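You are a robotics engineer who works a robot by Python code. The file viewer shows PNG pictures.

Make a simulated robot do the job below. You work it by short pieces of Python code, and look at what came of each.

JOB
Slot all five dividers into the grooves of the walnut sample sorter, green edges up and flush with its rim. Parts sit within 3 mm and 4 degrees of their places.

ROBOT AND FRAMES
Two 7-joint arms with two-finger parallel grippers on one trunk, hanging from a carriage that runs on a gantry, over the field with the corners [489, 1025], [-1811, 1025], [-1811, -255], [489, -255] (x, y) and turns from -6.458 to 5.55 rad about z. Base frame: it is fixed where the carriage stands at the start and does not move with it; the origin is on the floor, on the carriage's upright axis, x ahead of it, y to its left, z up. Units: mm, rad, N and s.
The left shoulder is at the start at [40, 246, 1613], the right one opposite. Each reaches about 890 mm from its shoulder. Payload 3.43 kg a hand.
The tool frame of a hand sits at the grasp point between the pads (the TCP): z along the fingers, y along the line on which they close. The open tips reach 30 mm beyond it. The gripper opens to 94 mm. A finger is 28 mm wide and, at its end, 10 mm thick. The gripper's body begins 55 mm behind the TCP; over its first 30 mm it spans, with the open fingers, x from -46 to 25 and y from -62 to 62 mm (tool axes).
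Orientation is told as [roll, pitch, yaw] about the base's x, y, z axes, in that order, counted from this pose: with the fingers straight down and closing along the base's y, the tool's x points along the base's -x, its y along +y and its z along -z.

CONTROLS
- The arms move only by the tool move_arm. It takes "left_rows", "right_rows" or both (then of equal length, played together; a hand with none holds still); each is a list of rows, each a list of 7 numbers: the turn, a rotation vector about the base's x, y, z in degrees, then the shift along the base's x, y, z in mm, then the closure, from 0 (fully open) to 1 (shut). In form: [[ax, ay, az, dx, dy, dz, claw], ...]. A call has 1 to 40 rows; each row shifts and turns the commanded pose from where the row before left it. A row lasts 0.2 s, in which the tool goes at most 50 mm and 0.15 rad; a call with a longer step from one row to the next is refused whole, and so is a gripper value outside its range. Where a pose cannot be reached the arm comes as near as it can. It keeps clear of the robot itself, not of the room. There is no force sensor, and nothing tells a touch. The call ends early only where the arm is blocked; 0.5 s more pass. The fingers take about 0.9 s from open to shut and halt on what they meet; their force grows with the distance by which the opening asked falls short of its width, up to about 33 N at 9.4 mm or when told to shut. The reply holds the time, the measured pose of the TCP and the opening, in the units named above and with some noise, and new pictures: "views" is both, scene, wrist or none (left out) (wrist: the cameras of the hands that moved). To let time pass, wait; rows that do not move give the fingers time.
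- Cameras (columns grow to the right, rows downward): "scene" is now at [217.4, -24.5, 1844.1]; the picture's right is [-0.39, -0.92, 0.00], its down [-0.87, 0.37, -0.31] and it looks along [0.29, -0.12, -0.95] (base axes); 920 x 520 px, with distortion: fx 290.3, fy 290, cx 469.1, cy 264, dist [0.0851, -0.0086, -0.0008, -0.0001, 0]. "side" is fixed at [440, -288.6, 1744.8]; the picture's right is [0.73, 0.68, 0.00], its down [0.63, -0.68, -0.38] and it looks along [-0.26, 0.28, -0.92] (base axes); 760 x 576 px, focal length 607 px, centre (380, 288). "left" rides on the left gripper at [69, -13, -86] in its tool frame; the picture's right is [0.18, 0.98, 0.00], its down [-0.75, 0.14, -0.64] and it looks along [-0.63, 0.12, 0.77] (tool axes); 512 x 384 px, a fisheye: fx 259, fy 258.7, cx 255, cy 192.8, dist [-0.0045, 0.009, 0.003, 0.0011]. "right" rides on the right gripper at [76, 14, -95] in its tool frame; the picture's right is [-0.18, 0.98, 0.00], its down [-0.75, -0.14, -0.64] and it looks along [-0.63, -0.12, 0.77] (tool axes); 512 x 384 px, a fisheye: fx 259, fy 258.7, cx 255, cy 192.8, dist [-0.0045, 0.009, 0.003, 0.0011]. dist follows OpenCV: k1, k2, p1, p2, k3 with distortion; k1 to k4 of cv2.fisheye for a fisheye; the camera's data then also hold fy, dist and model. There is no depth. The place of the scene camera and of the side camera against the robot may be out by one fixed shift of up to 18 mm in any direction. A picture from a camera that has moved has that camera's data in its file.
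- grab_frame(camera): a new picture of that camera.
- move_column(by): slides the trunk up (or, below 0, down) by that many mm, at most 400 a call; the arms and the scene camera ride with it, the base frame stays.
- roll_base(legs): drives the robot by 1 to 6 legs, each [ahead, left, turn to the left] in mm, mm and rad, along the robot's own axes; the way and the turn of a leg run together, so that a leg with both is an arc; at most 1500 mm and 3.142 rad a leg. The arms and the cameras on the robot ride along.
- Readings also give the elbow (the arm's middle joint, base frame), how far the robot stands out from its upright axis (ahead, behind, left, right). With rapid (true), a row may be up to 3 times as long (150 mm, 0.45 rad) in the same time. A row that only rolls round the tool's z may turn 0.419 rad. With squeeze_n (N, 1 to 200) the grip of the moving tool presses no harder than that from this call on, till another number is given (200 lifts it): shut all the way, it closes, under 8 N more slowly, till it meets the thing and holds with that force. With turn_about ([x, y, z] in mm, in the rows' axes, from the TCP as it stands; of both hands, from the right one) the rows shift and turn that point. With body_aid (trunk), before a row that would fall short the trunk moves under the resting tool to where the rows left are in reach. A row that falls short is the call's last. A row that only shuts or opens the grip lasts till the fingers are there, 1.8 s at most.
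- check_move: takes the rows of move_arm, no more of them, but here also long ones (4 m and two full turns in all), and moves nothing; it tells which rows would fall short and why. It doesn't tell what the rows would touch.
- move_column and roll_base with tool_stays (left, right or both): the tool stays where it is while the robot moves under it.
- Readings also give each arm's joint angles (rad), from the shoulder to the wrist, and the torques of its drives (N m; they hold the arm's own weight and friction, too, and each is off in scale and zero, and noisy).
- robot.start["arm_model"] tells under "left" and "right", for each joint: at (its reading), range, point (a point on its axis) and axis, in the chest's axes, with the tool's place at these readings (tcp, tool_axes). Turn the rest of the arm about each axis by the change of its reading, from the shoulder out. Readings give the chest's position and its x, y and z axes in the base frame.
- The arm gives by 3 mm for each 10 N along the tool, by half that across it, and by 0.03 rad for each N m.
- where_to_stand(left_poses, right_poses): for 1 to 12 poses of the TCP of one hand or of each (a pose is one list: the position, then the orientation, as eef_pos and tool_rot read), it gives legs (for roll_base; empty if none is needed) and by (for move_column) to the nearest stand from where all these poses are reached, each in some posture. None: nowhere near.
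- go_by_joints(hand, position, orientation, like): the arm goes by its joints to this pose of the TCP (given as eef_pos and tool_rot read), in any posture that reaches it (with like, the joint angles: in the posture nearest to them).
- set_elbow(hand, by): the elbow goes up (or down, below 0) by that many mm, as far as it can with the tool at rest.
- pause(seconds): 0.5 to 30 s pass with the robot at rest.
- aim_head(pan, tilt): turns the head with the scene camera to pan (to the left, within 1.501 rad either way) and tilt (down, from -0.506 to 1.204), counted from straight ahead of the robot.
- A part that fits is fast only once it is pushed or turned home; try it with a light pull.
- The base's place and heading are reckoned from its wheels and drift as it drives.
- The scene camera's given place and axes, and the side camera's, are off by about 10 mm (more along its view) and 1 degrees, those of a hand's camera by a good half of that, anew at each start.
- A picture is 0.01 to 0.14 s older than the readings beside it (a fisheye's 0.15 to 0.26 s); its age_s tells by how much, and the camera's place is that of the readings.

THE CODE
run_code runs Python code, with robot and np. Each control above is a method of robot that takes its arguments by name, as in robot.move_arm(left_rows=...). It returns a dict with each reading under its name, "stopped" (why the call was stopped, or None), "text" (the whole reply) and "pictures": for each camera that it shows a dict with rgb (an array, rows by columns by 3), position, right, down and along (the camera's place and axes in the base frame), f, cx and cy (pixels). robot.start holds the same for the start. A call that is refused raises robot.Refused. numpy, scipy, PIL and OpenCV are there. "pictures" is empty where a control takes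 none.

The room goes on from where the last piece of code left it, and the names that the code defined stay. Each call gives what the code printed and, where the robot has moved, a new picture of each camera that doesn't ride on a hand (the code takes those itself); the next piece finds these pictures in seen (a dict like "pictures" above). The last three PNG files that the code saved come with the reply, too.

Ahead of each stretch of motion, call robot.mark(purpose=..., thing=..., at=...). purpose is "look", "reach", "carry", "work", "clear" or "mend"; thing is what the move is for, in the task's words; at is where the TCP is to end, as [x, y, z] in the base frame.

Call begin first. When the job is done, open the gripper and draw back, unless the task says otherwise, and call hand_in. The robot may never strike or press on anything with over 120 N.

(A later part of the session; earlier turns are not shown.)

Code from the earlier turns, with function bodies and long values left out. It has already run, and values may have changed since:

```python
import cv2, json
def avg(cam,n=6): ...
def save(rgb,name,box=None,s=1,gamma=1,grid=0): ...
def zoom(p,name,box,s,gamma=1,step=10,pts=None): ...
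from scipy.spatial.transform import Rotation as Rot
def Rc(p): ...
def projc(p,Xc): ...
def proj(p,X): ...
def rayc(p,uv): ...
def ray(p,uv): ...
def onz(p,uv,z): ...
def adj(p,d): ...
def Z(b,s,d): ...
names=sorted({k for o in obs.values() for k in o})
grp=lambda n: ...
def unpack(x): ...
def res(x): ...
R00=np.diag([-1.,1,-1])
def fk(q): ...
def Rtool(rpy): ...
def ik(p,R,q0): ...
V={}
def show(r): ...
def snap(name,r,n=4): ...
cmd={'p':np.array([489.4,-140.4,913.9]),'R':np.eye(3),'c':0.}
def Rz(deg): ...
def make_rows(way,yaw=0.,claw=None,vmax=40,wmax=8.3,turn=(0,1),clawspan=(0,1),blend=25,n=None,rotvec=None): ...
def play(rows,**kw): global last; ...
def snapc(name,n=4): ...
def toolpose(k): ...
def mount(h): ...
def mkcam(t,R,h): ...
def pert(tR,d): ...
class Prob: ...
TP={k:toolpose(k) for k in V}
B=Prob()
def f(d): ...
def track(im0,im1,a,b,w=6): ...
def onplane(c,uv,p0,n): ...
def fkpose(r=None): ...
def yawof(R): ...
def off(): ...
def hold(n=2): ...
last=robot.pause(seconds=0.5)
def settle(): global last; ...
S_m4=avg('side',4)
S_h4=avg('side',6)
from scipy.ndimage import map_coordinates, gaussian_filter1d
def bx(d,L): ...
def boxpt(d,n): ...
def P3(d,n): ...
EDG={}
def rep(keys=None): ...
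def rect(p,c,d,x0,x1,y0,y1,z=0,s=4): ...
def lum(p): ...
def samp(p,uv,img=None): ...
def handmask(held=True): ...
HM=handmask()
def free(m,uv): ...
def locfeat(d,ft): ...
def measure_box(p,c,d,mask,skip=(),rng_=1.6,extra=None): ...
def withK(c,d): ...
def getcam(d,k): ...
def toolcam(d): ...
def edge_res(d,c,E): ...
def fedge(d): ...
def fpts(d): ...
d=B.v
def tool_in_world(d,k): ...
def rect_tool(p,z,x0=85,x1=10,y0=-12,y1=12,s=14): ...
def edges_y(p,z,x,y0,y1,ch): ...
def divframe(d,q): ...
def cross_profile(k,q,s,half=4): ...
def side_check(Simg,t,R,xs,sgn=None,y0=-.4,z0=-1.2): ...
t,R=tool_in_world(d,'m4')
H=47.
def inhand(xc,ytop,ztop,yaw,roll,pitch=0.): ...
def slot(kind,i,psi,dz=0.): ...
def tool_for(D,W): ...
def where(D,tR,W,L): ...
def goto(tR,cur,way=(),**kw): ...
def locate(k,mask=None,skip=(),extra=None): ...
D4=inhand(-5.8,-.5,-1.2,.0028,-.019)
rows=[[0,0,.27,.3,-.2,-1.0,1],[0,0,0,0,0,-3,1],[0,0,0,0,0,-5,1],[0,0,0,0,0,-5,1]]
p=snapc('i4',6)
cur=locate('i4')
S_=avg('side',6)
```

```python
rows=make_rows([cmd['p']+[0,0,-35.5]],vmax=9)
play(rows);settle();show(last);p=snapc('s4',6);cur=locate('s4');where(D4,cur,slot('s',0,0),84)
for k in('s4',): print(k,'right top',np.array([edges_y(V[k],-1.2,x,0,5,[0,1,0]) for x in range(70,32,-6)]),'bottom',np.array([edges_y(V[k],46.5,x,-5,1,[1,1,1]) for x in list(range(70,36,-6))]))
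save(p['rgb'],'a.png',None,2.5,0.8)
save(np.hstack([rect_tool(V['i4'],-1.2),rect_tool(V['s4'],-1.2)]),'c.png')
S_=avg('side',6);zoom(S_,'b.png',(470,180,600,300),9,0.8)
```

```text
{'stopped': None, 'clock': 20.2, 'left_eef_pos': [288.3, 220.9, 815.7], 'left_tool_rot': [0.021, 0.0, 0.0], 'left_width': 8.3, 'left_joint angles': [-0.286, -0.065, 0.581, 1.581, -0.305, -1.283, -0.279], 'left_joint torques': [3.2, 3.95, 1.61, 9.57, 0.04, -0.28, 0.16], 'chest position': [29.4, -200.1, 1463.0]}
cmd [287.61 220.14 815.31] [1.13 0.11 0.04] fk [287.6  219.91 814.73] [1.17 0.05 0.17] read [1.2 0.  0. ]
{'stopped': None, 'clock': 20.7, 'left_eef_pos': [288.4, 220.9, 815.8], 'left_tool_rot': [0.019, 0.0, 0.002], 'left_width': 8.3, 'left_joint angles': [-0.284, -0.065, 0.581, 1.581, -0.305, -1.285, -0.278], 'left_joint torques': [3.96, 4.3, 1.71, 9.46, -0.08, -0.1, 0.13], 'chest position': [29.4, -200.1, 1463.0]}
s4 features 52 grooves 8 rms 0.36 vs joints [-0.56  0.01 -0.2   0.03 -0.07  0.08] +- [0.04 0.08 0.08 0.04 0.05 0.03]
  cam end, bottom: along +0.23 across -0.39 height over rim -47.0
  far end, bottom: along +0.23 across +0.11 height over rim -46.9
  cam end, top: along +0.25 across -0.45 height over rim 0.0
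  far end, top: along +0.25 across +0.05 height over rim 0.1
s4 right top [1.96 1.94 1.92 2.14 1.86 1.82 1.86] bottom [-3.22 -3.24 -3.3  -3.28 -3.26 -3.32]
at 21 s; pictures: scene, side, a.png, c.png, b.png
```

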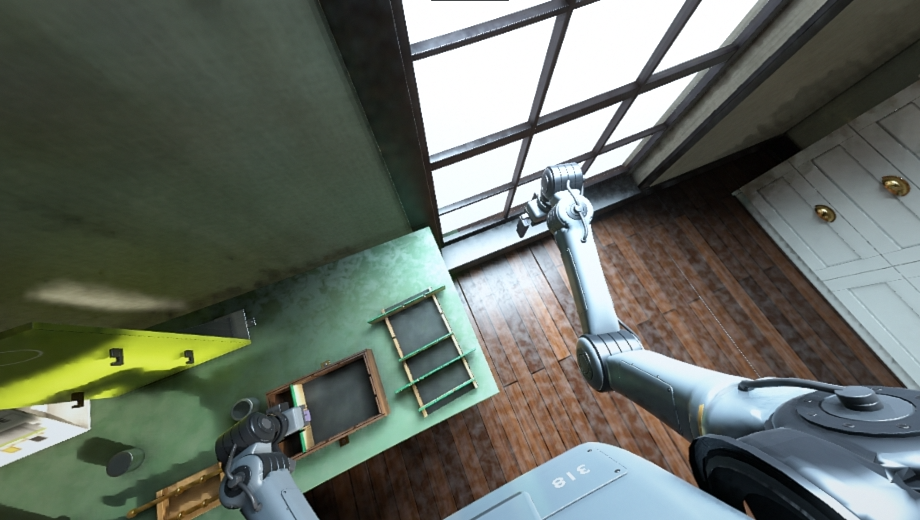

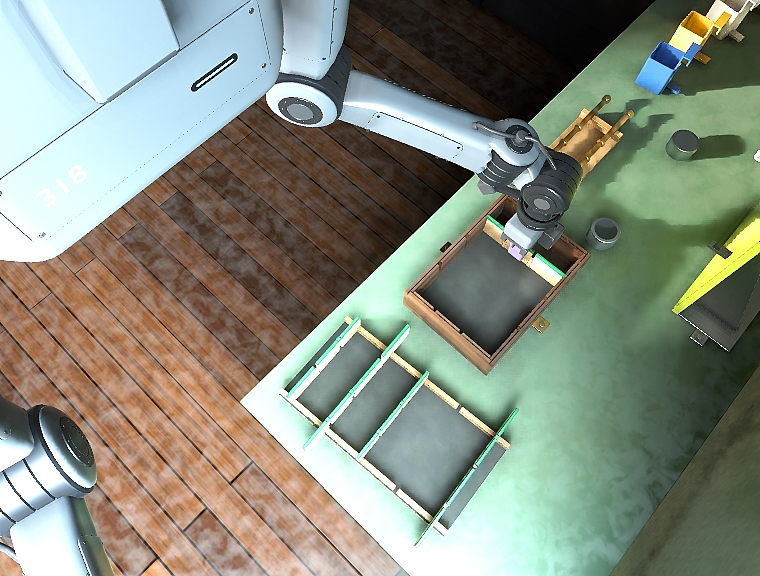

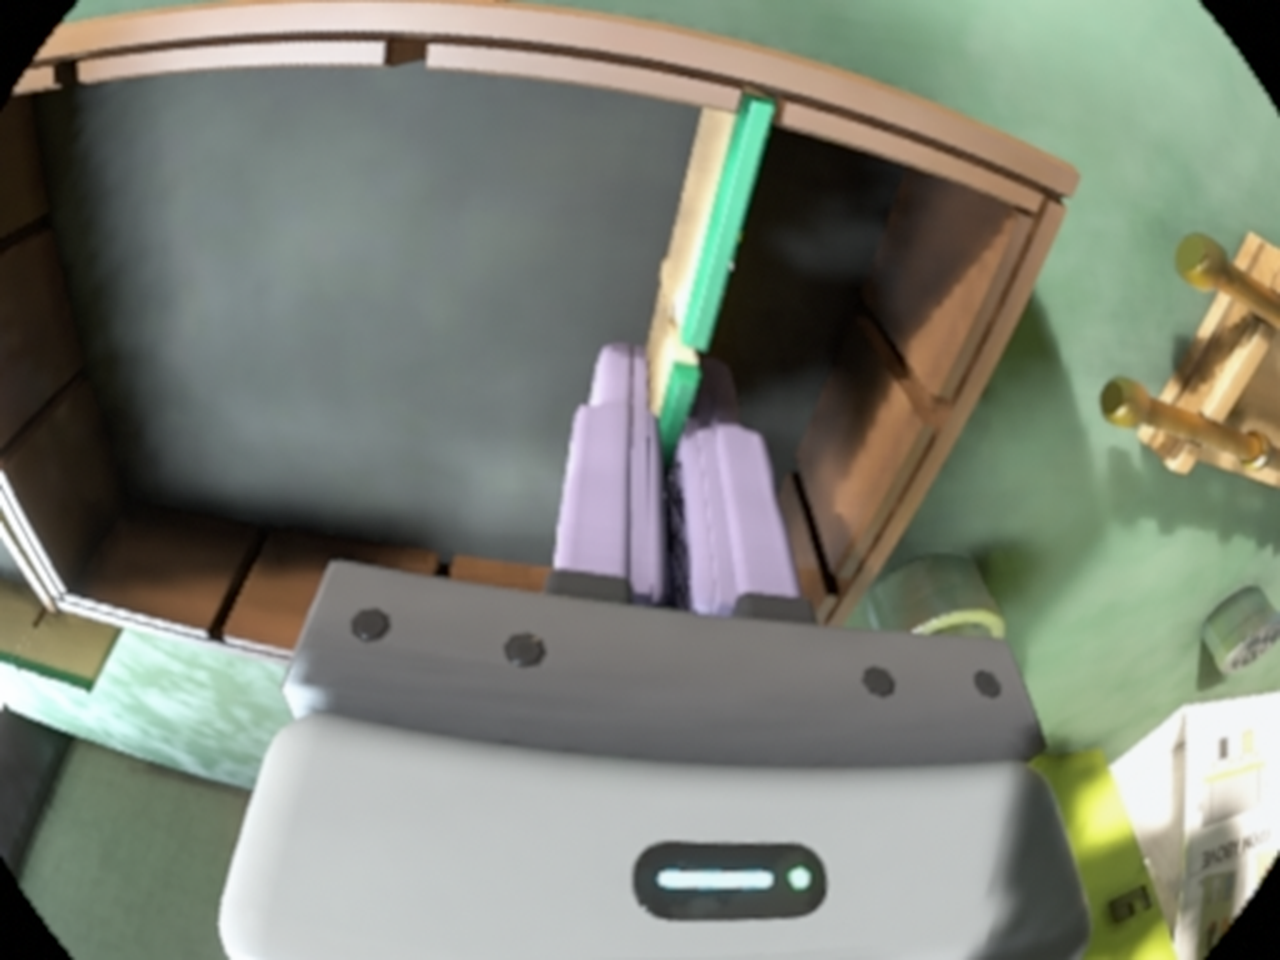

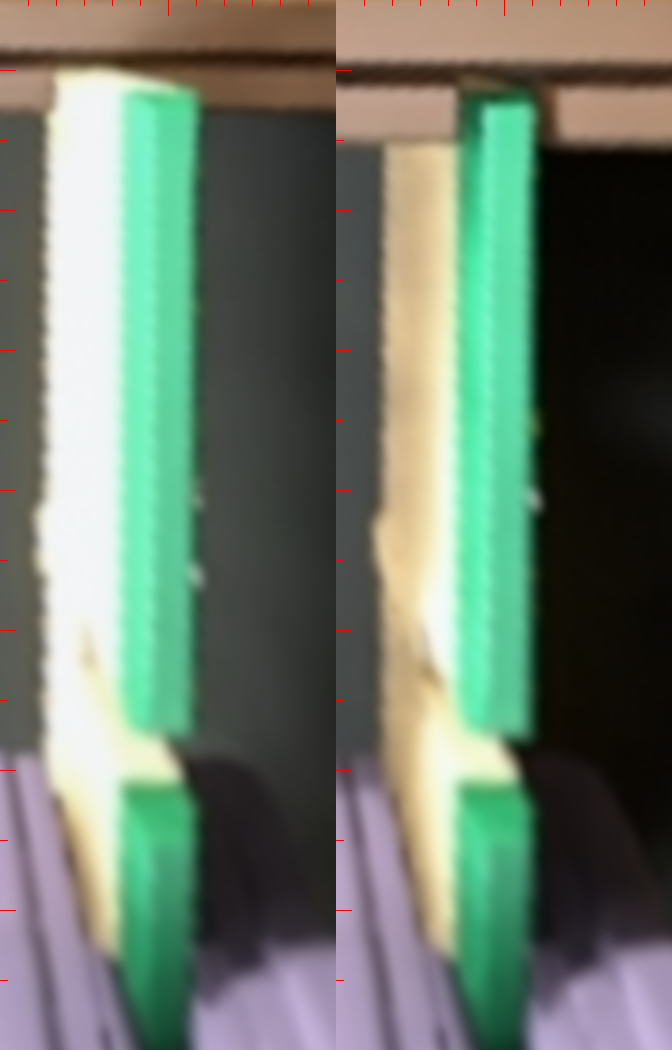

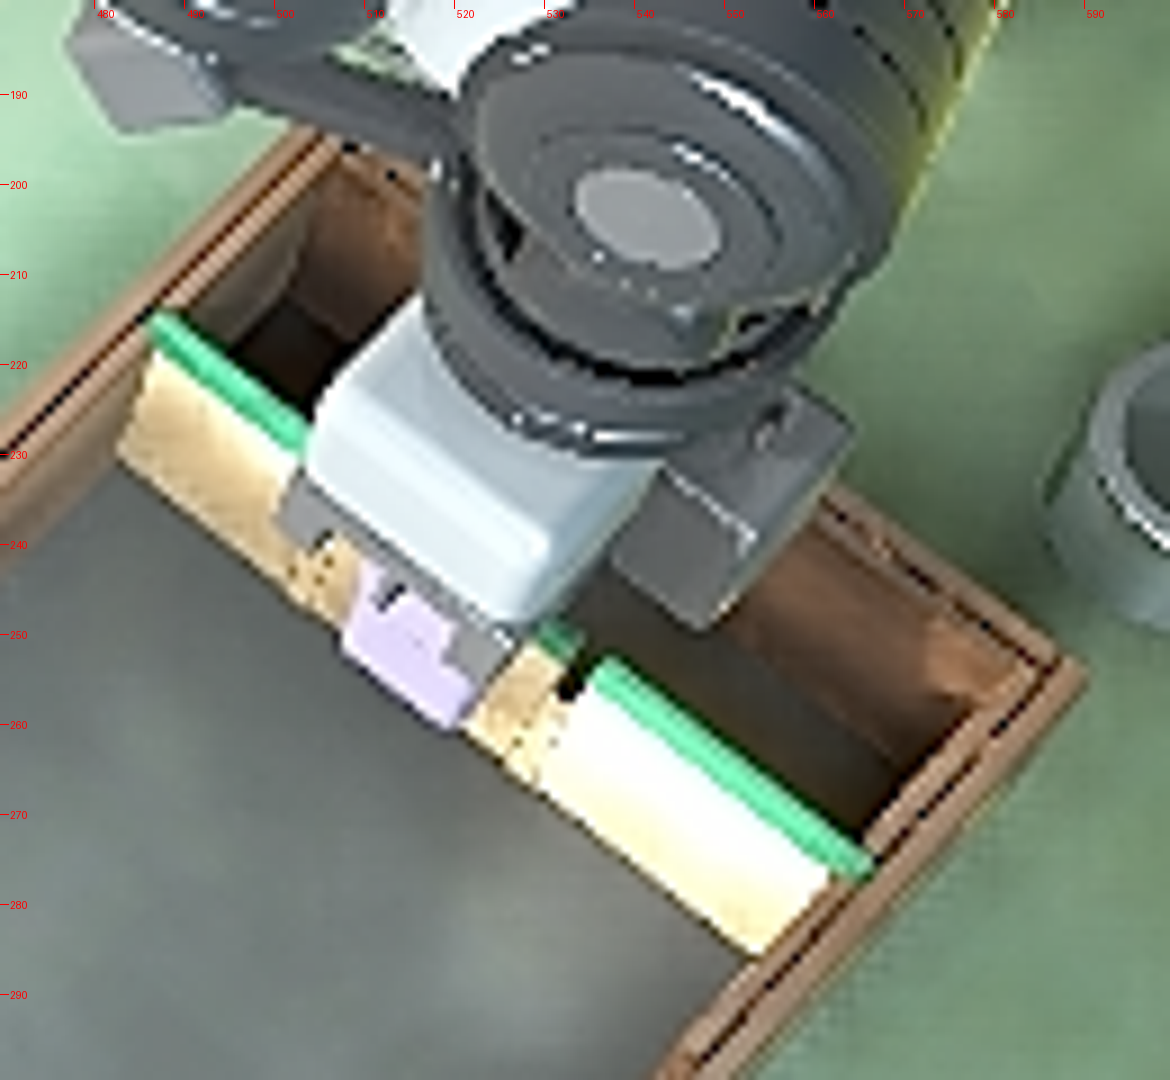

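```python
robot.mark(purpose='work',thing='press the first short divider home',at=[288,220,812])
play([[0,0,0,0,0,-2,1],[0,0,0,0,0,-2,1]]);settle();show(last);p=snapc('p4',6);cur=locate('p4',skip=[('N',0)]);where(D4,cur,slot('s',0,0),84)
save(np.hstack([rect_tool(V['s4'],-1.2),rect_tool(V['p4'],-1.2)]),'c.png')
```

```text
{'stopped': None, 'clock': 21.3, 'left_eef_pos': [288.4, 221.1, 815.6], 'left_tool_rot': [0.019, 0.0, 0.0], 'left_width': 8.3, 'left_joint angles': [-0.284, -0.065, 0.581, 1.58, -0.307, -1.281, -0.279], 'left_joint torques': [2.56, 4.05, 0.95, 5.92, 0.28, 0.71, 0.17], 'chest position': [29.3, -200.0, 1463.2]}
cmd [287.61 220.14 811.31] [1.13 0.11 0.04] fk [289.05 219.62 814.83] [ 1.14 -0.13  0.06] read [1.09 0.   0.  ]
{'stopped': None, 'clock': 21.8, 'left_eef_pos': [288.4, 221.1, 815.6], 'left_tool_rot': [0.021, 0.0, 0.0], 'left_width': 8.3, 'left_joint angles': [-0.284, -0.065, 0.581, 1.58, -0.307, -1.281, -0.279], 'left_joint torques': [2.74, 3.86, 1.09, 6.68, 0.19, 0.62, 0.16], 'chest position': [29.3, -200.0, 1463.1]}
p4 features 51 grooves 7 rms 0.35 vs joints [-1.05  0.46 -0.1   0.04 -0.01  0.14] +- [0.04 0.08 0.08 0.04 0.05 0.03]
  cam end, bottom: along +0.11 across +0.04 height over rim -47.4
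  far end, bottom: along +0.11 across +0.21 height over rim -47.0
  cam end, top: along +0.22 across -0.04 height over rim -0.4
  far end, top: along +0.22 across +0.14 height over rim 0.0
at 22 s; pictures: scene, side, c.png
```

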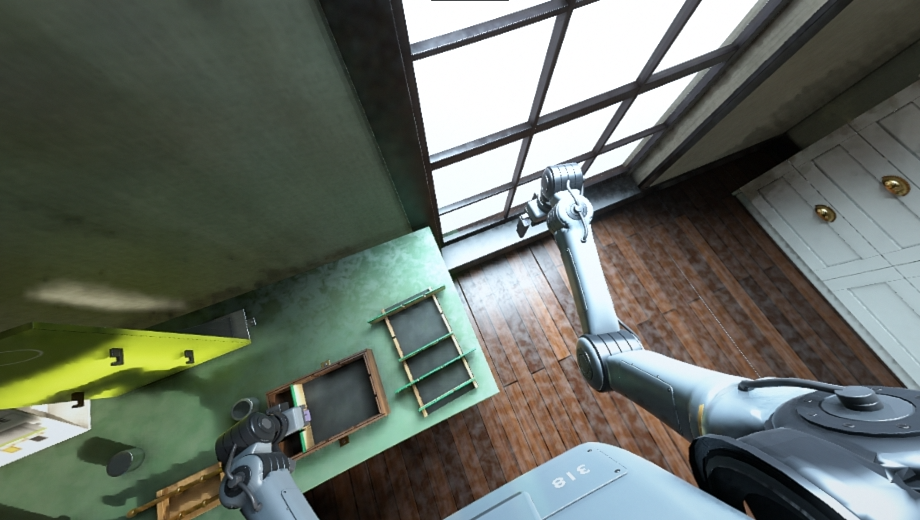

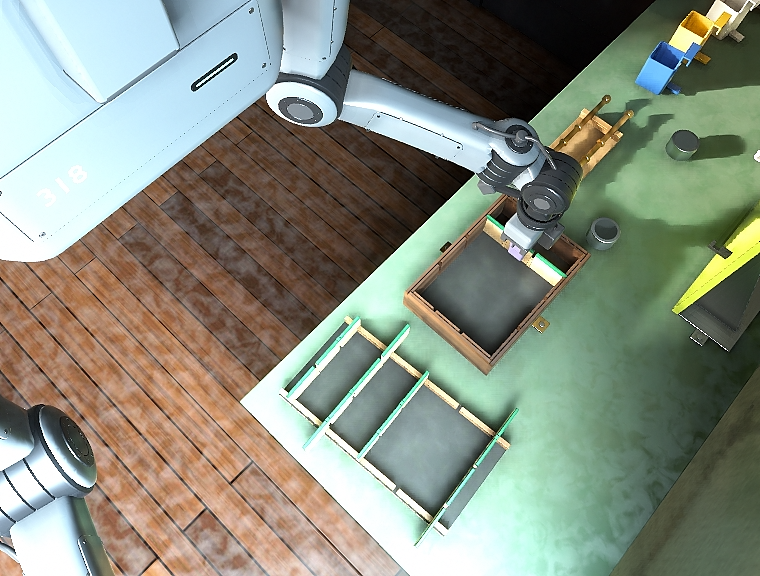

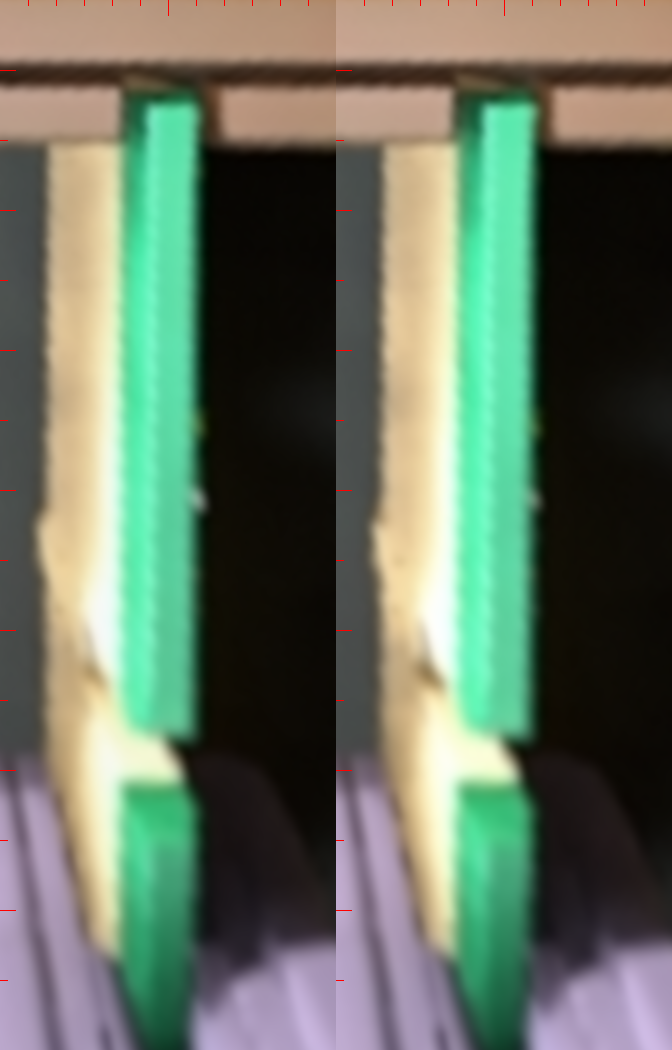

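```python
robot.mark(purpose='work',thing='light pull on the first short divider',at=[288,220,818])
play([[0,0,0,0,0,4,1],[0,0,0,0,0,3.5,1]]);settle();show(last);p=snapc('u4',6);cur=locate('u4',skip=[('N',0)]);where(D4,cur,slot('s',0,0),84)
save(np.hstack([rect_tool(V['p4'],-1.2),rect_tool(V['u4'],-1.2)]),'c.png')
```

```text
{'stopped': None, 'clock': 22.7, 'left_eef_pos': [287.9, 219.9, 819.6], 'left_tool_rot': [0.019, 0.002, 0.002], 'left_width': 8.3, 'left_joint angles': [-0.286, -0.07, 0.585, 1.593, -0.311, -1.295, -0.278], 'left_joint torques': [3.01, 3.34, 1.78, 9.63, -0.07, -0.08, 0.1], 'chest position': [29.4, -200.1, 1463.0]}
cmd [287.61 220.14 818.81] [1.13 0.11 0.04] fk [287.9  218.99 818.06] [1.05 0.13 0.14] read [1.09 0.11 0.11]
{'stopped': None, 'clock': 23.2, 'left_eef_pos': [287.8, 219.9, 819.6], 'left_tool_rot': [0.019, 0.002, 0.002], 'left_width': 8.3, 'left_joint angles': [-0.286, -0.07, 0.585, 1.593, -0.311, -1.295, -0.278], 'left_joint torques': [2.63, 3.69, 1.6, 9.63, 0.01, -0.08, 0.19], 'chest position': [29.4, -200.1, 1463.0]}
u4 features 54 grooves 9 rms 0.43 vs joints [ 0.13  0.97  0.41  0.06 -0.07  0.14] +- [0.05 0.08 0.08 0.04 0.04 0.03]
  cam end, bottom: along +0.25 across -0.24 height over rim -43.3
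  far end, bottom: along +0.25 across +0.15 height over rim -43.5
  cam end, top: along +0.19 across -0.25 height over rim 3.7
  far end, top: along +0.19 across +0.14 height over rim 3.5
at 23 s; pictures: scene, side, c.png
```

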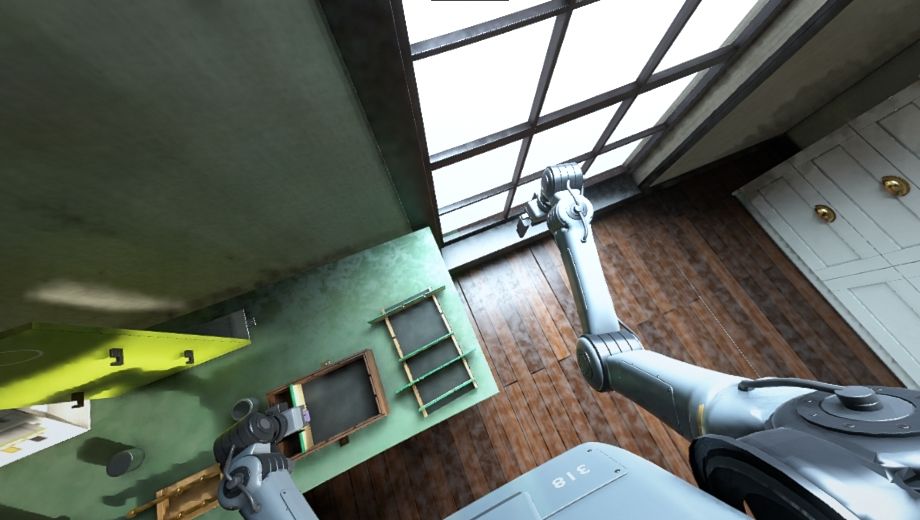

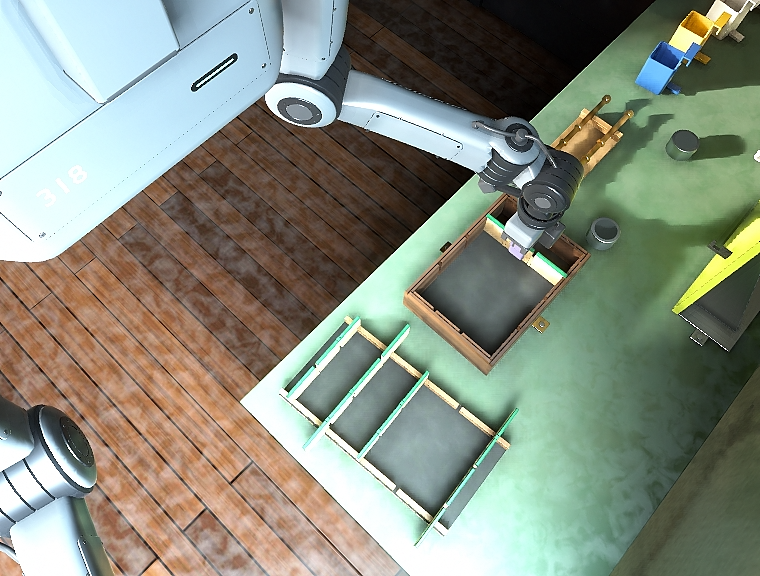

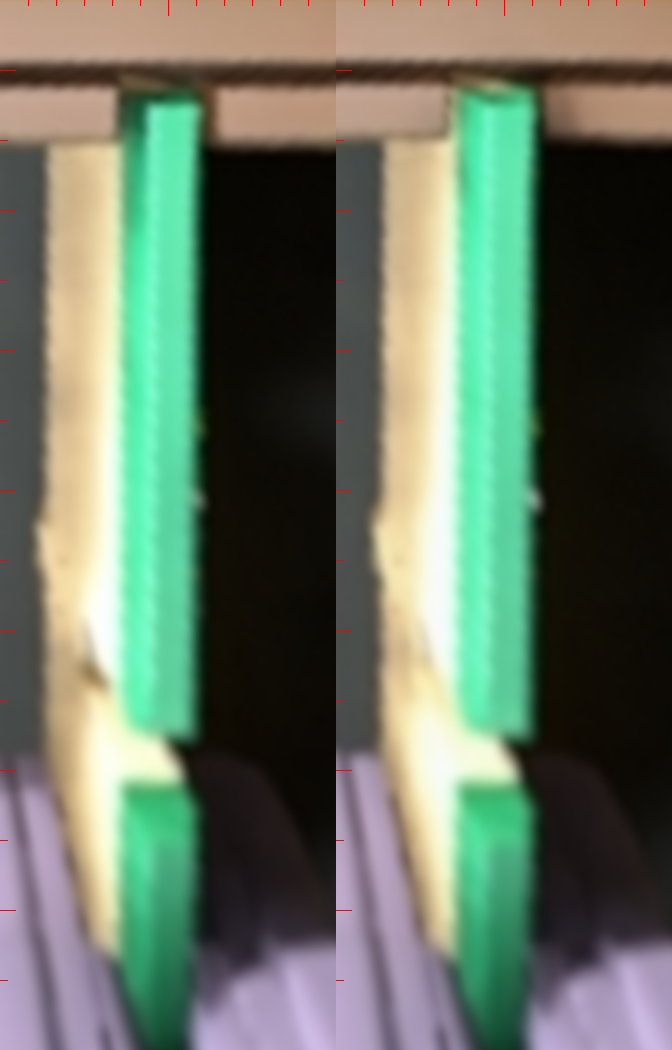

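```python
robot.mark(purpose='work',thing='press the first short divider home',at=[288,220,815])
play([[0,0,0,0,0,-4.5,1],[0,0,0,0,0,-4.5,1],[0,0,0,0,0,0,1]])
robot.mark(purpose='clear',thing='first short divider',at=[288,220,815])
play([[0,0,0,0,0,5,1],[0,0,0,0,0,0,.64]])
# refine with the new views
for k in('s4','p4','u4'): EDG.pop(k)
o=B.solve(lambda d:np.r_[fpts(d),fedge(d)],free=[k for k in B.v if k not in('vs4','vp4','vu4')],nfev=6);d=B.v;rep(['z','bp','bs','gx','gy','h','K'])
for q in '1235':
    m,u,n=divframe(d,q);print(q,m,np.degrees(np.arctan2(u[1],u[0])),np.array([(P3(d,k)-m)@u for k in names if k[0]==q]))
OFF=np.array([0.,-.3,-.7])   # typical measured minus commanded
def grasp_pose(q,s,psi_sign,depth=7):
    m,u,n=divframe(B.v,q);ang=np.degrees(np.arctan2(u[1],u[0]))
    return m+u*s-[0,0,depth],(ang if psi_sign>0 else ang-180)
def rv_to(psi,ref=None):
    rv=Rot.from_matrix(Rz(psi)@cmd['R'].T).as_rotvec(degrees=True);return rv
g,psi=grasp_pose('5',-10,-1);g=g-OFF
rows=make_rows([[*cmd['p'][:2],885],[*g[:2],885],g],rotvec=rv_to(psi),vmax=45,turn=(.15,.82))+[[0,0,0,0,0,0,1.]]
print(len(rows),g,psi,robot.check_move(left_rows=rows)['text']);print(np.array(rows).round(1))
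```

```text
{'stopped': None, 'clock': 23.8, 'left_eef_pos': [287.7, 221.1, 814.9], 'left_tool_rot': [0.021, 0.002, 0.0], 'left_width': 8.3, 'left_joint angles': [-0.284, -0.063, 0.578, 1.578, -0.305, -1.283, -0.278], 'left_joint torques': [2.16, 3.82, 1.53, 6.05, 0.28, 0.71, 0.15], 'chest position': [29.2, -200.0, 1463.4]}
cmd [287.61 220.14 809.81] [1.13 0.11 0.04] fk [288.77 219.44 814.39] [1.14 0.07 0.05] read [1.2  0.11 0.  ]
{'stopped': None, 'clock': 24.9, 'left_eef_pos': [287.7, 221.1, 814.9], 'left_tool_rot': [0.021, 0.002, 0.0], 'left_width': 33.3, 'left_joint angles': [-0.286, -0.063, 0.579, 1.58, -0.305, -1.285, -0.278], 'left_joint torques': [3.99, 4.23, 1.74, 10.15, -0.1, -0.09, 0.08], 'chest position': [29.4, -200.1, 1463.0]}
cmd [287.61 220.14 814.81] [1.13 0.11 0.04] fk [287.47 220.   814.66] [1.18 0.2  0.09] read [1.2  0.11 0.  ]
z [815.63 813.   759.56] +- [ 1.66 30.    3.66]
bp [293.89 149.62 816.13   0.  ] +- [0.34 0.32 1.63 0.07]
bs [ 85.38 125.44   4.19   6.57] +- [0.11 0.15 0.28 0.18]
gx [-35.06  19.97] +- [0.08 0.08]
gy [ 69.94  14.96 -55.07] +- [0.13 0.08 0.1 ]
h [ 15.97  -7.24 -18.48  -0.12  -0.02  -0.21] +- [0.49 0.34 1.61 0.09 0.11 0.06]
K [ 0.31 -0.18 -0.19 -0.  ] +- [0.16 0.46 0.39 0.  ]
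1 [ 183.96 -149.09  815.63] 94.16045880671729 [ 83.54 -83.54  35.78 -19.45]
2 [ 254.32 -144.16  815.63] 93.56141603151828 [ 123.53 -123.53   54.56  -14.99  -70.68]
3 [ 324.04 -140.3   815.63] 93.99150858531749 [ 83.26 -83.26  21.24 -34.21]
5 [ 462.77 -131.24  815.63] 93.5643217719144 [ 123.58 -123.58   70.02   14.78  -55.09]
19 [ 463.39 -140.93  809.33] -86.4356782280856 every row is in reach
[[ -0.    0.   -0.    0.    0.    5.1   0.6]
 [ -0.    0.   -0.    0.    0.   15.3   0.6]
 [ -0.    0.   -0.3   0.   -0.   25.5   0.6]
 [ -0.1   0.   -4.5   8.8 -18.   24.    0.6]
 [ -0.1   0.1  -8.1  16.1 -33.    0.3   0.6]
 [ -0.1   0.1  -8.1  16.1 -33.    0.    0.6]
 [ -0.1   0.1  -8.1  16.1 -33.    0.    0.6]
 [ -0.1   0.1  -8.1  16.1 -33.    0.    0.6]
 [ -0.1   0.1  -8.1  16.1 -33.    0.    0.6]
 [ -0.1   0.1  -8.1  16.1 -33.    0.    0.6]
 [ -0.1   0.1  -8.1  16.1 -33.    0.    0.6]
 [ -0.1   0.1  -8.1  16.1 -33.    0.    0.6]
 [ -0.1   0.1  -8.1  16.1 -33.    0.    0.6]
 [ -0.1   0.1  -6.8  16.  -32.9  -1.4   0.6]
 [ -0.    0.   -1.6   6.4 -13.2 -28.4   0.6]
 [ -0.    0.   -0.    0.    0.  -25.5   0.6]
 [ -0.    0.   -0.    0.    0.  -15.3   0.6]
 [ -0.    0.   -0.    0.    0.   -5.1   0.6]
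 [  0.    0.    0.    0.    0.    0.    1. ]]
at 25 s; pictures: scene, side
```

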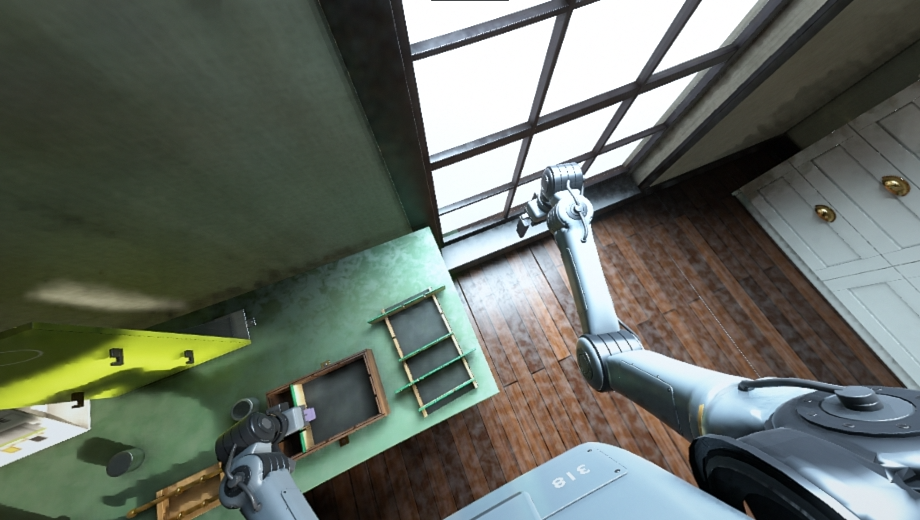

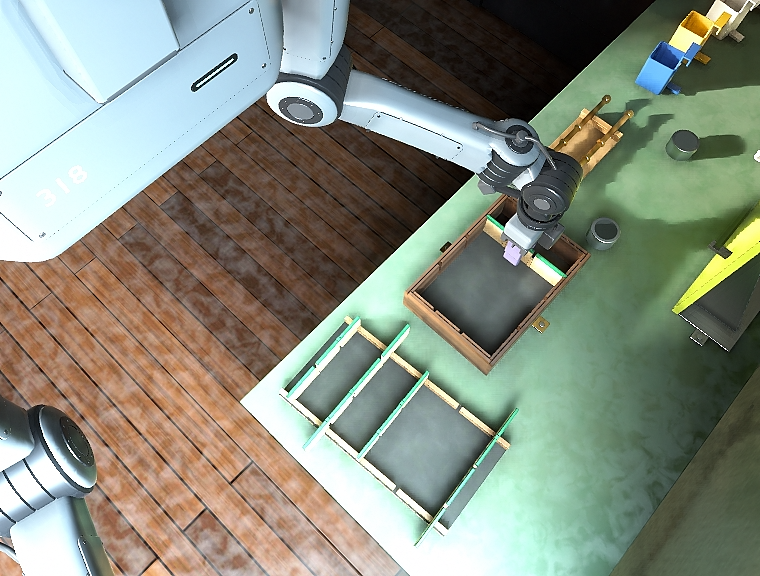

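```python
robot.mark(purpose='reach',thing='long divider with two notches up',at=g.tolist())
play(rows);settle();p=snapc('g5',6);save(p['rgb'],'a.png',None,2.5,0.9)
```

```text
{'stopped': None, 'clock': 29.7, 'left_eef_pos': [464.4, -140.1, 810.7], 'left_tool_rot': [0.0, 0.0, -1.506], 'left_width': 8.8, 'left_joint angles': [0.286, 0.014, -0.553, 1.009, -0.469, -1.211, -0.531], 'left_joint torques': [14.32, -4.29, 2.05, 9.19, -0.12, -0.11, 0.15], 'chest position': [29.5, -200.1, 1463.0]}
cmd [ 463.39 -140.93  809.33] [  0.     0.   -86.44] fk [ 464.77 -140.52  809.63] [  0.02   0.02 -86.27] read [  0.     0.   -86.29]
at 30 s; pictures: scene, side, a.png
```

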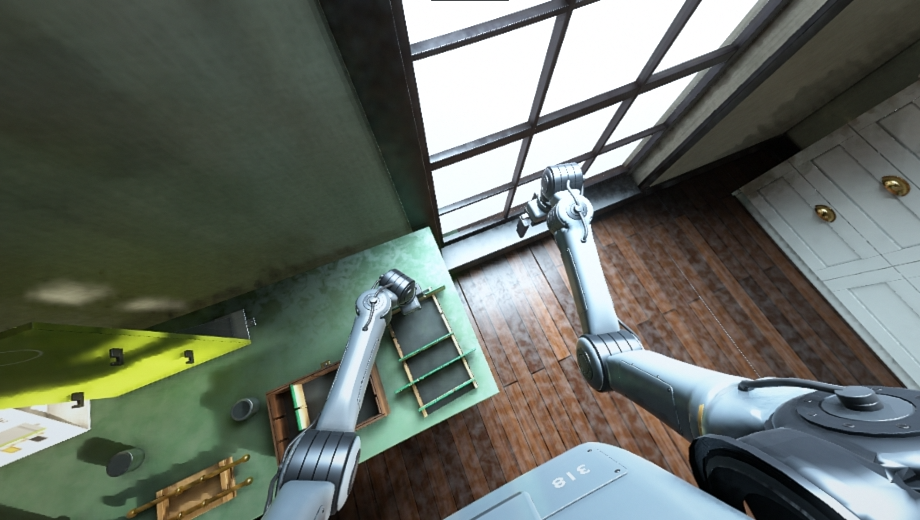

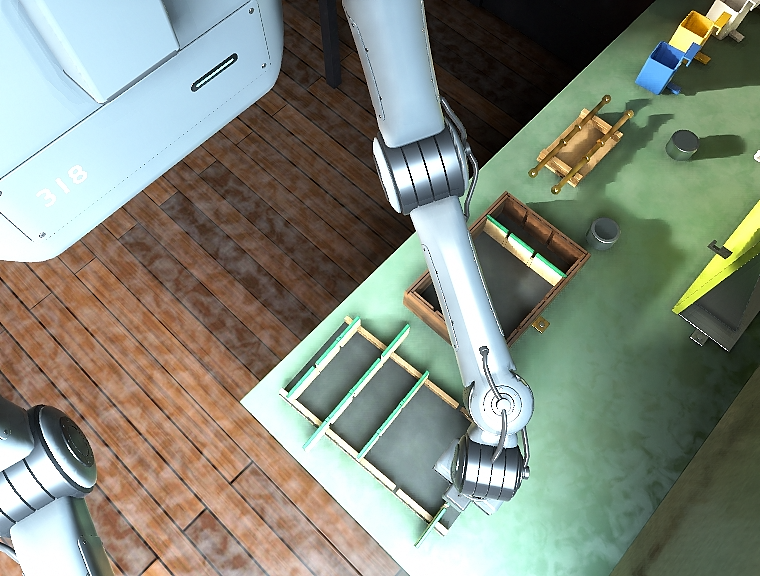

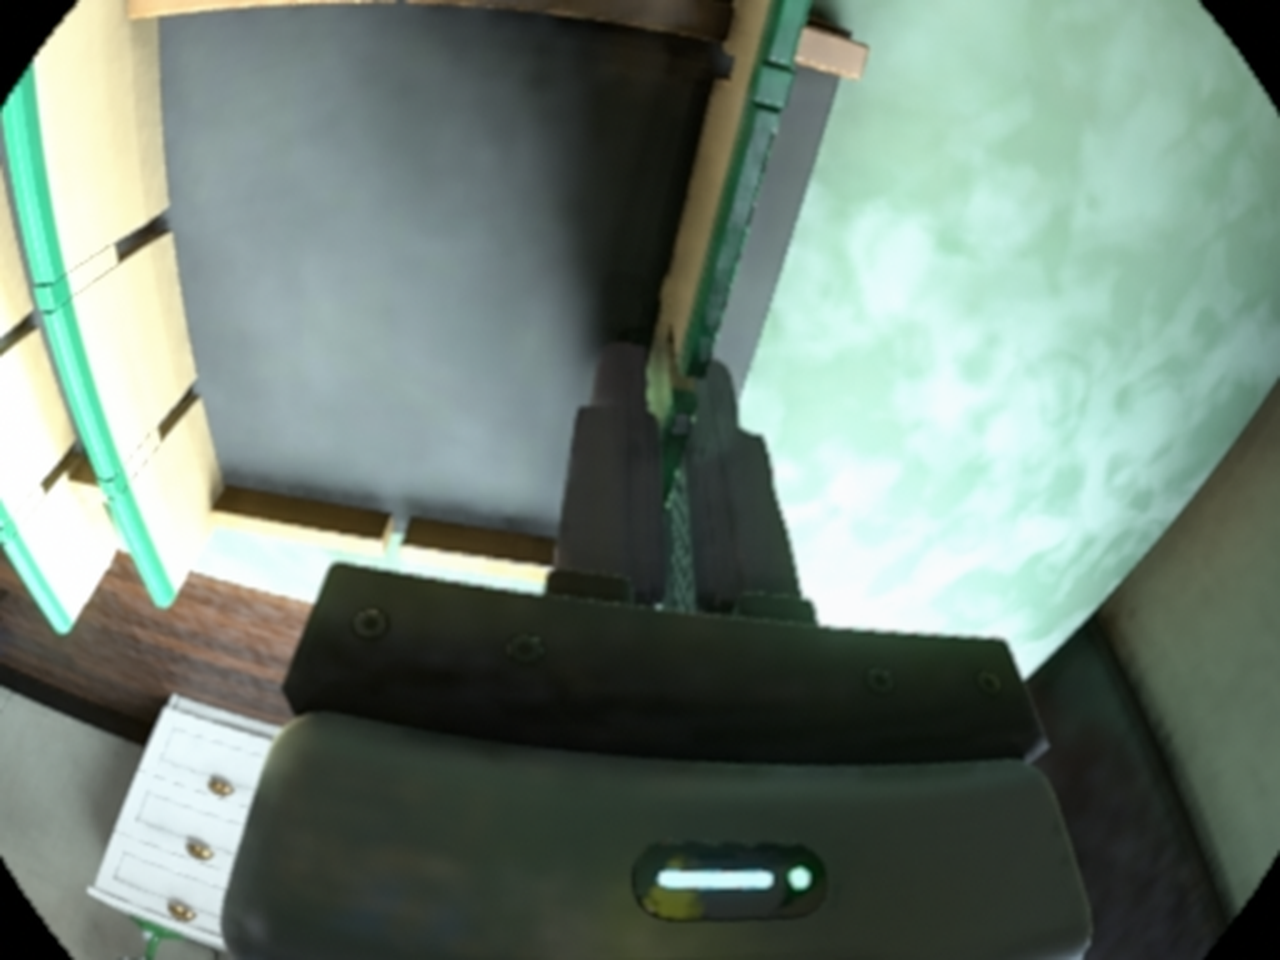

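```python
H=49.
TP['g5']=toolpose('g5');t,R=TP['g5'];m,u,n=divframe(d,'5');e=R.T@(m-t);print(e)
D5=inhand(e[0],-.2,e[2],0,0)
tR=tool_for(D5,slot('l',0,-90,H+7));tg=tR[0]-OFF
rows=make_rows([[*cmd['p'][:2],888],[*tg[:2],888],tg],rotvec=rv_to(-90),vmax=42,turn=(.3,.8))
print(len(rows),tg,robot.check_move(left_rows=rows)['text'])
robot.mark(purpose='carry',thing='long divider with two notches up',at=[float(tg[0]),float(tg[1]),810])
play(rows);settle();p=snapc('h5',6);save(p['rgb'],'a.png',None,2.5,0.8)
S_h5=avg('side',6);zoom(S_h5,'b.png',(395,170,595,370),6,0.8)
```

```text
[ 9.39 -1.39 -5.99]
13 [259.02 140.53 866.84] every row is in reach
{'stopped': None, 'clock': 33.3, 'left_eef_pos': [260.3, 141.0, 866.7], 'left_tool_rot': [0.005, 0.001, -1.567], 'left_width': 8.6, 'left_joint angles': [-0.469, 0.099, 0.368, 1.833, -1.014, -1.278, -0.864], 'left_joint torques': [1.09, 4.14, 2.58, 9.55, -0.12, -0.04, 0.06], 'chest position': [29.3, -200.0, 1463.0]}
cmd [259.02 140.53 866.84] [  0.   0. -90.] fk [260.73 139.32 866.29] [  0.33   0.09 -89.82] read [  0.29   0.06 -89.78]
at 34 s; pictures: scene, side, a.png, b.png
```

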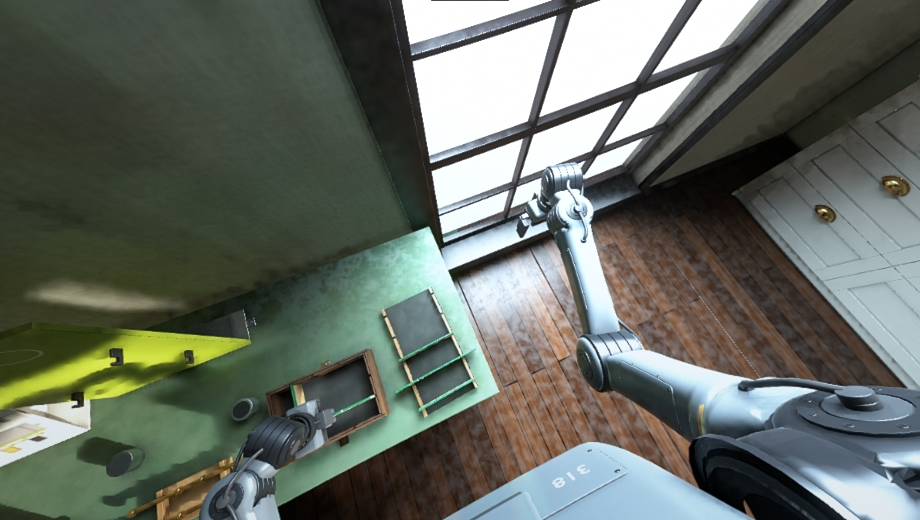

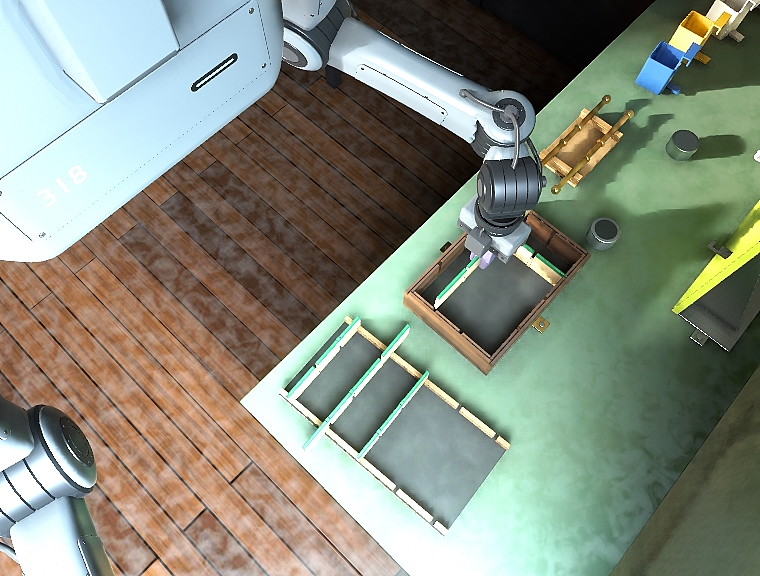

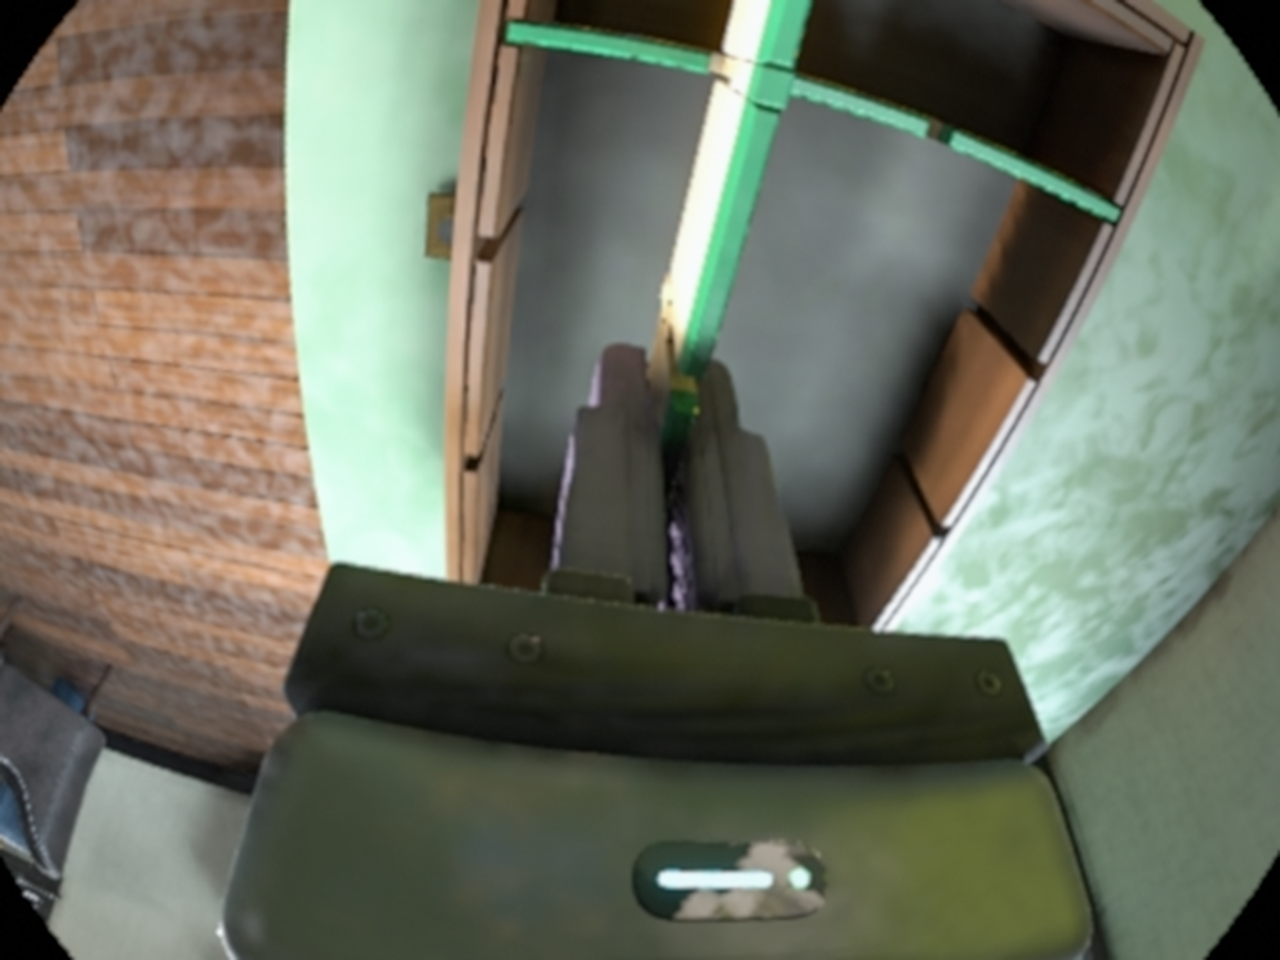

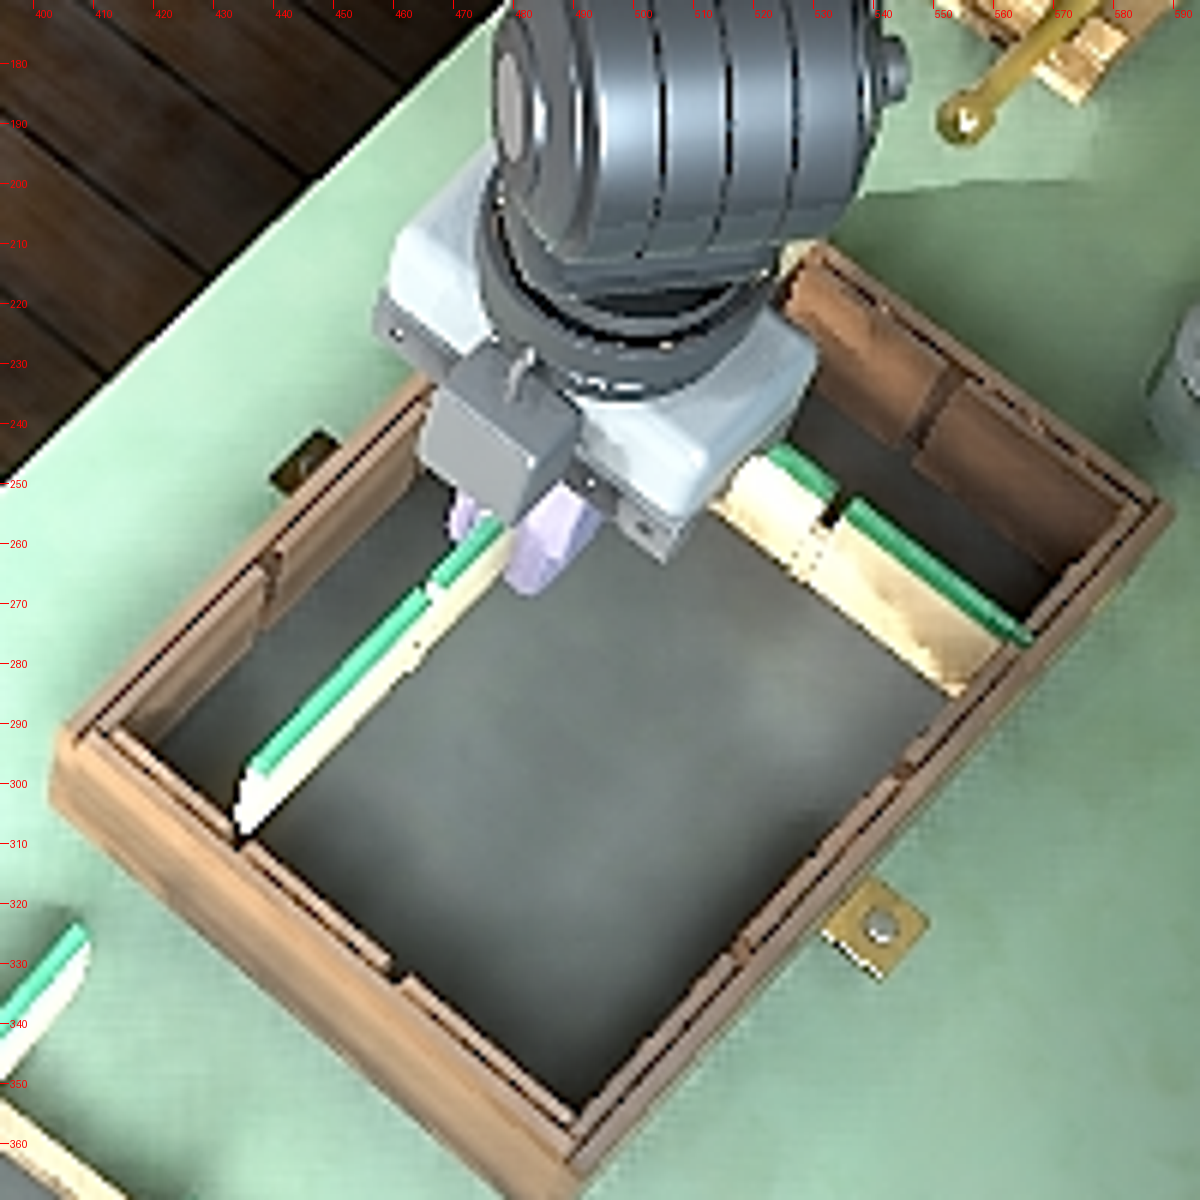

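```python
HML=HM.copy();cv2.fillPoly(HML,[np.array([(287,0),(330,0),(286,150),(254,140)],np.int32)],1)
cur=locate('h5',HML,skip=[('N',0),('F',0)]);d=B.v;ct=toolcam(d)
zt=-6.0
save(np.hstack([rect_tool(V['g5'],zt,x0=92),rect_tool(V['h5'],zt,x0=92),rect_tool(V['h5'],zt+47.7,x0=92)]),'a.png',gamma=.8)
def held_edges(k,zt,xs,xb):
    p=V[k];a=np.array([edges_y(p,zt,x,0,5,[0,1,0]) for x in xs]);b=np.array([edges_y(p,zt+5,x,-4.2,-.8,[1,0,0]) for x in xs]);c_=np.array([edges_y(p,zt+47.7,x,-5,1,[1,1,1]) for x in xb])
    print(k,'\n right top',a,np.polyfit(xs,a,1)*[1000,1],'\n green low',b,np.polyfit(xs,b,1)*[1000,1],'\n bottom',c_,np.polyfit(xb,c_,1)*[1000,1])
held_edges('h4',-1.2,list(range(70,35,-5)),list(range(70,38,-5)))
held_edges('g5',zt,list(range(70,33,-5)),list(range(70,33,-5)))
held_edges('h5',zt,list(range(70,33,-5)),list(range(70,33,-5)))
side_check(S_h5,*cur,[-55,-65,-75,-85,-95,-105,-30,-36],y0=0,z0=zt)
where(D5,cur,slot('l',0,-90),124)
save(rect(V['h5'],getcam(d,'h5'),d,-100,100,-140,140,s=5),'b.png',gamma=.8)
```

```text
h5 features 53 grooves 8 rms 0.13 vs joints [-0.82 -0.5  -0.32 -0.09  0.05  0.13] +- [0.09 0.12 0.12 0.05 0.06 0.03]
h4 
 right top [1.66 1.66 1.64 1.62 1.58 1.58 1.54] [4.14 1.38] 
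 green low [-2.52 -2.52 -2.54 -2.56 -2.56 -2.58 -2.56] [ 1.86 -2.65] 
 bottom [-3.52 -3.54 -3.56 -3.58 -3.58 -3.56 -3.6 ] [ 2.14 -3.68]
g5 
 right top [1.42 1.4  2.12 1.9  1.84 1.96 1.84 1.88] [-11.62   2.4 ] 
 green low [-2.54 -2.54 -2.56 -2.54 -2.52 -2.52 -2.54 -2.54] [-0.33 -2.52] 
 bottom [-2.74 -2.7  -2.7  -2.76 -2.72 -2.7  -2.72 -2.64] [-1.52 -2.63]
h5 
 right top [1.78 1.74 1.7  1.64 1.64 1.6  1.48 2.12] [-1.86  1.81] 
 green low [-2.44 -2.46 -2.48 -2.46 -2.46 -2.46 -2.5  -2.54] [ 2.   -2.58] 
 bottom [-2.62 -2.6  -2.62 -2.62 -2.66 -2.64 -2.64 -2.64] [ 1.05 -2.69]
[[ -55.      3.29   17.95   55.9 ]
 [ -65.      2.17   17.95   57.25]
 [ -75.      2.44   17.95   57.95]
 [ -85.      2.59   17.95   58.  ]
 [ -95.      2.41   17.4    57.05]
 [-105.      2.22   16.5    56.  ]
 [ -30.      3.39   17.95   57.2 ]
 [ -36.      1.98   15.75   56.8 ]]
  cam end, bottom: along -0.73 across +0.18 height over rim 7.0
  far end, bottom: along -0.72 across +1.46 height over rim 6.9
  cam end, top: along -0.75 across -0.05 height over rim 56.0
  far end, top: along -0.75 across +1.23 height over rim 55.9
at 34 s; pictures: a.png, b.png
```

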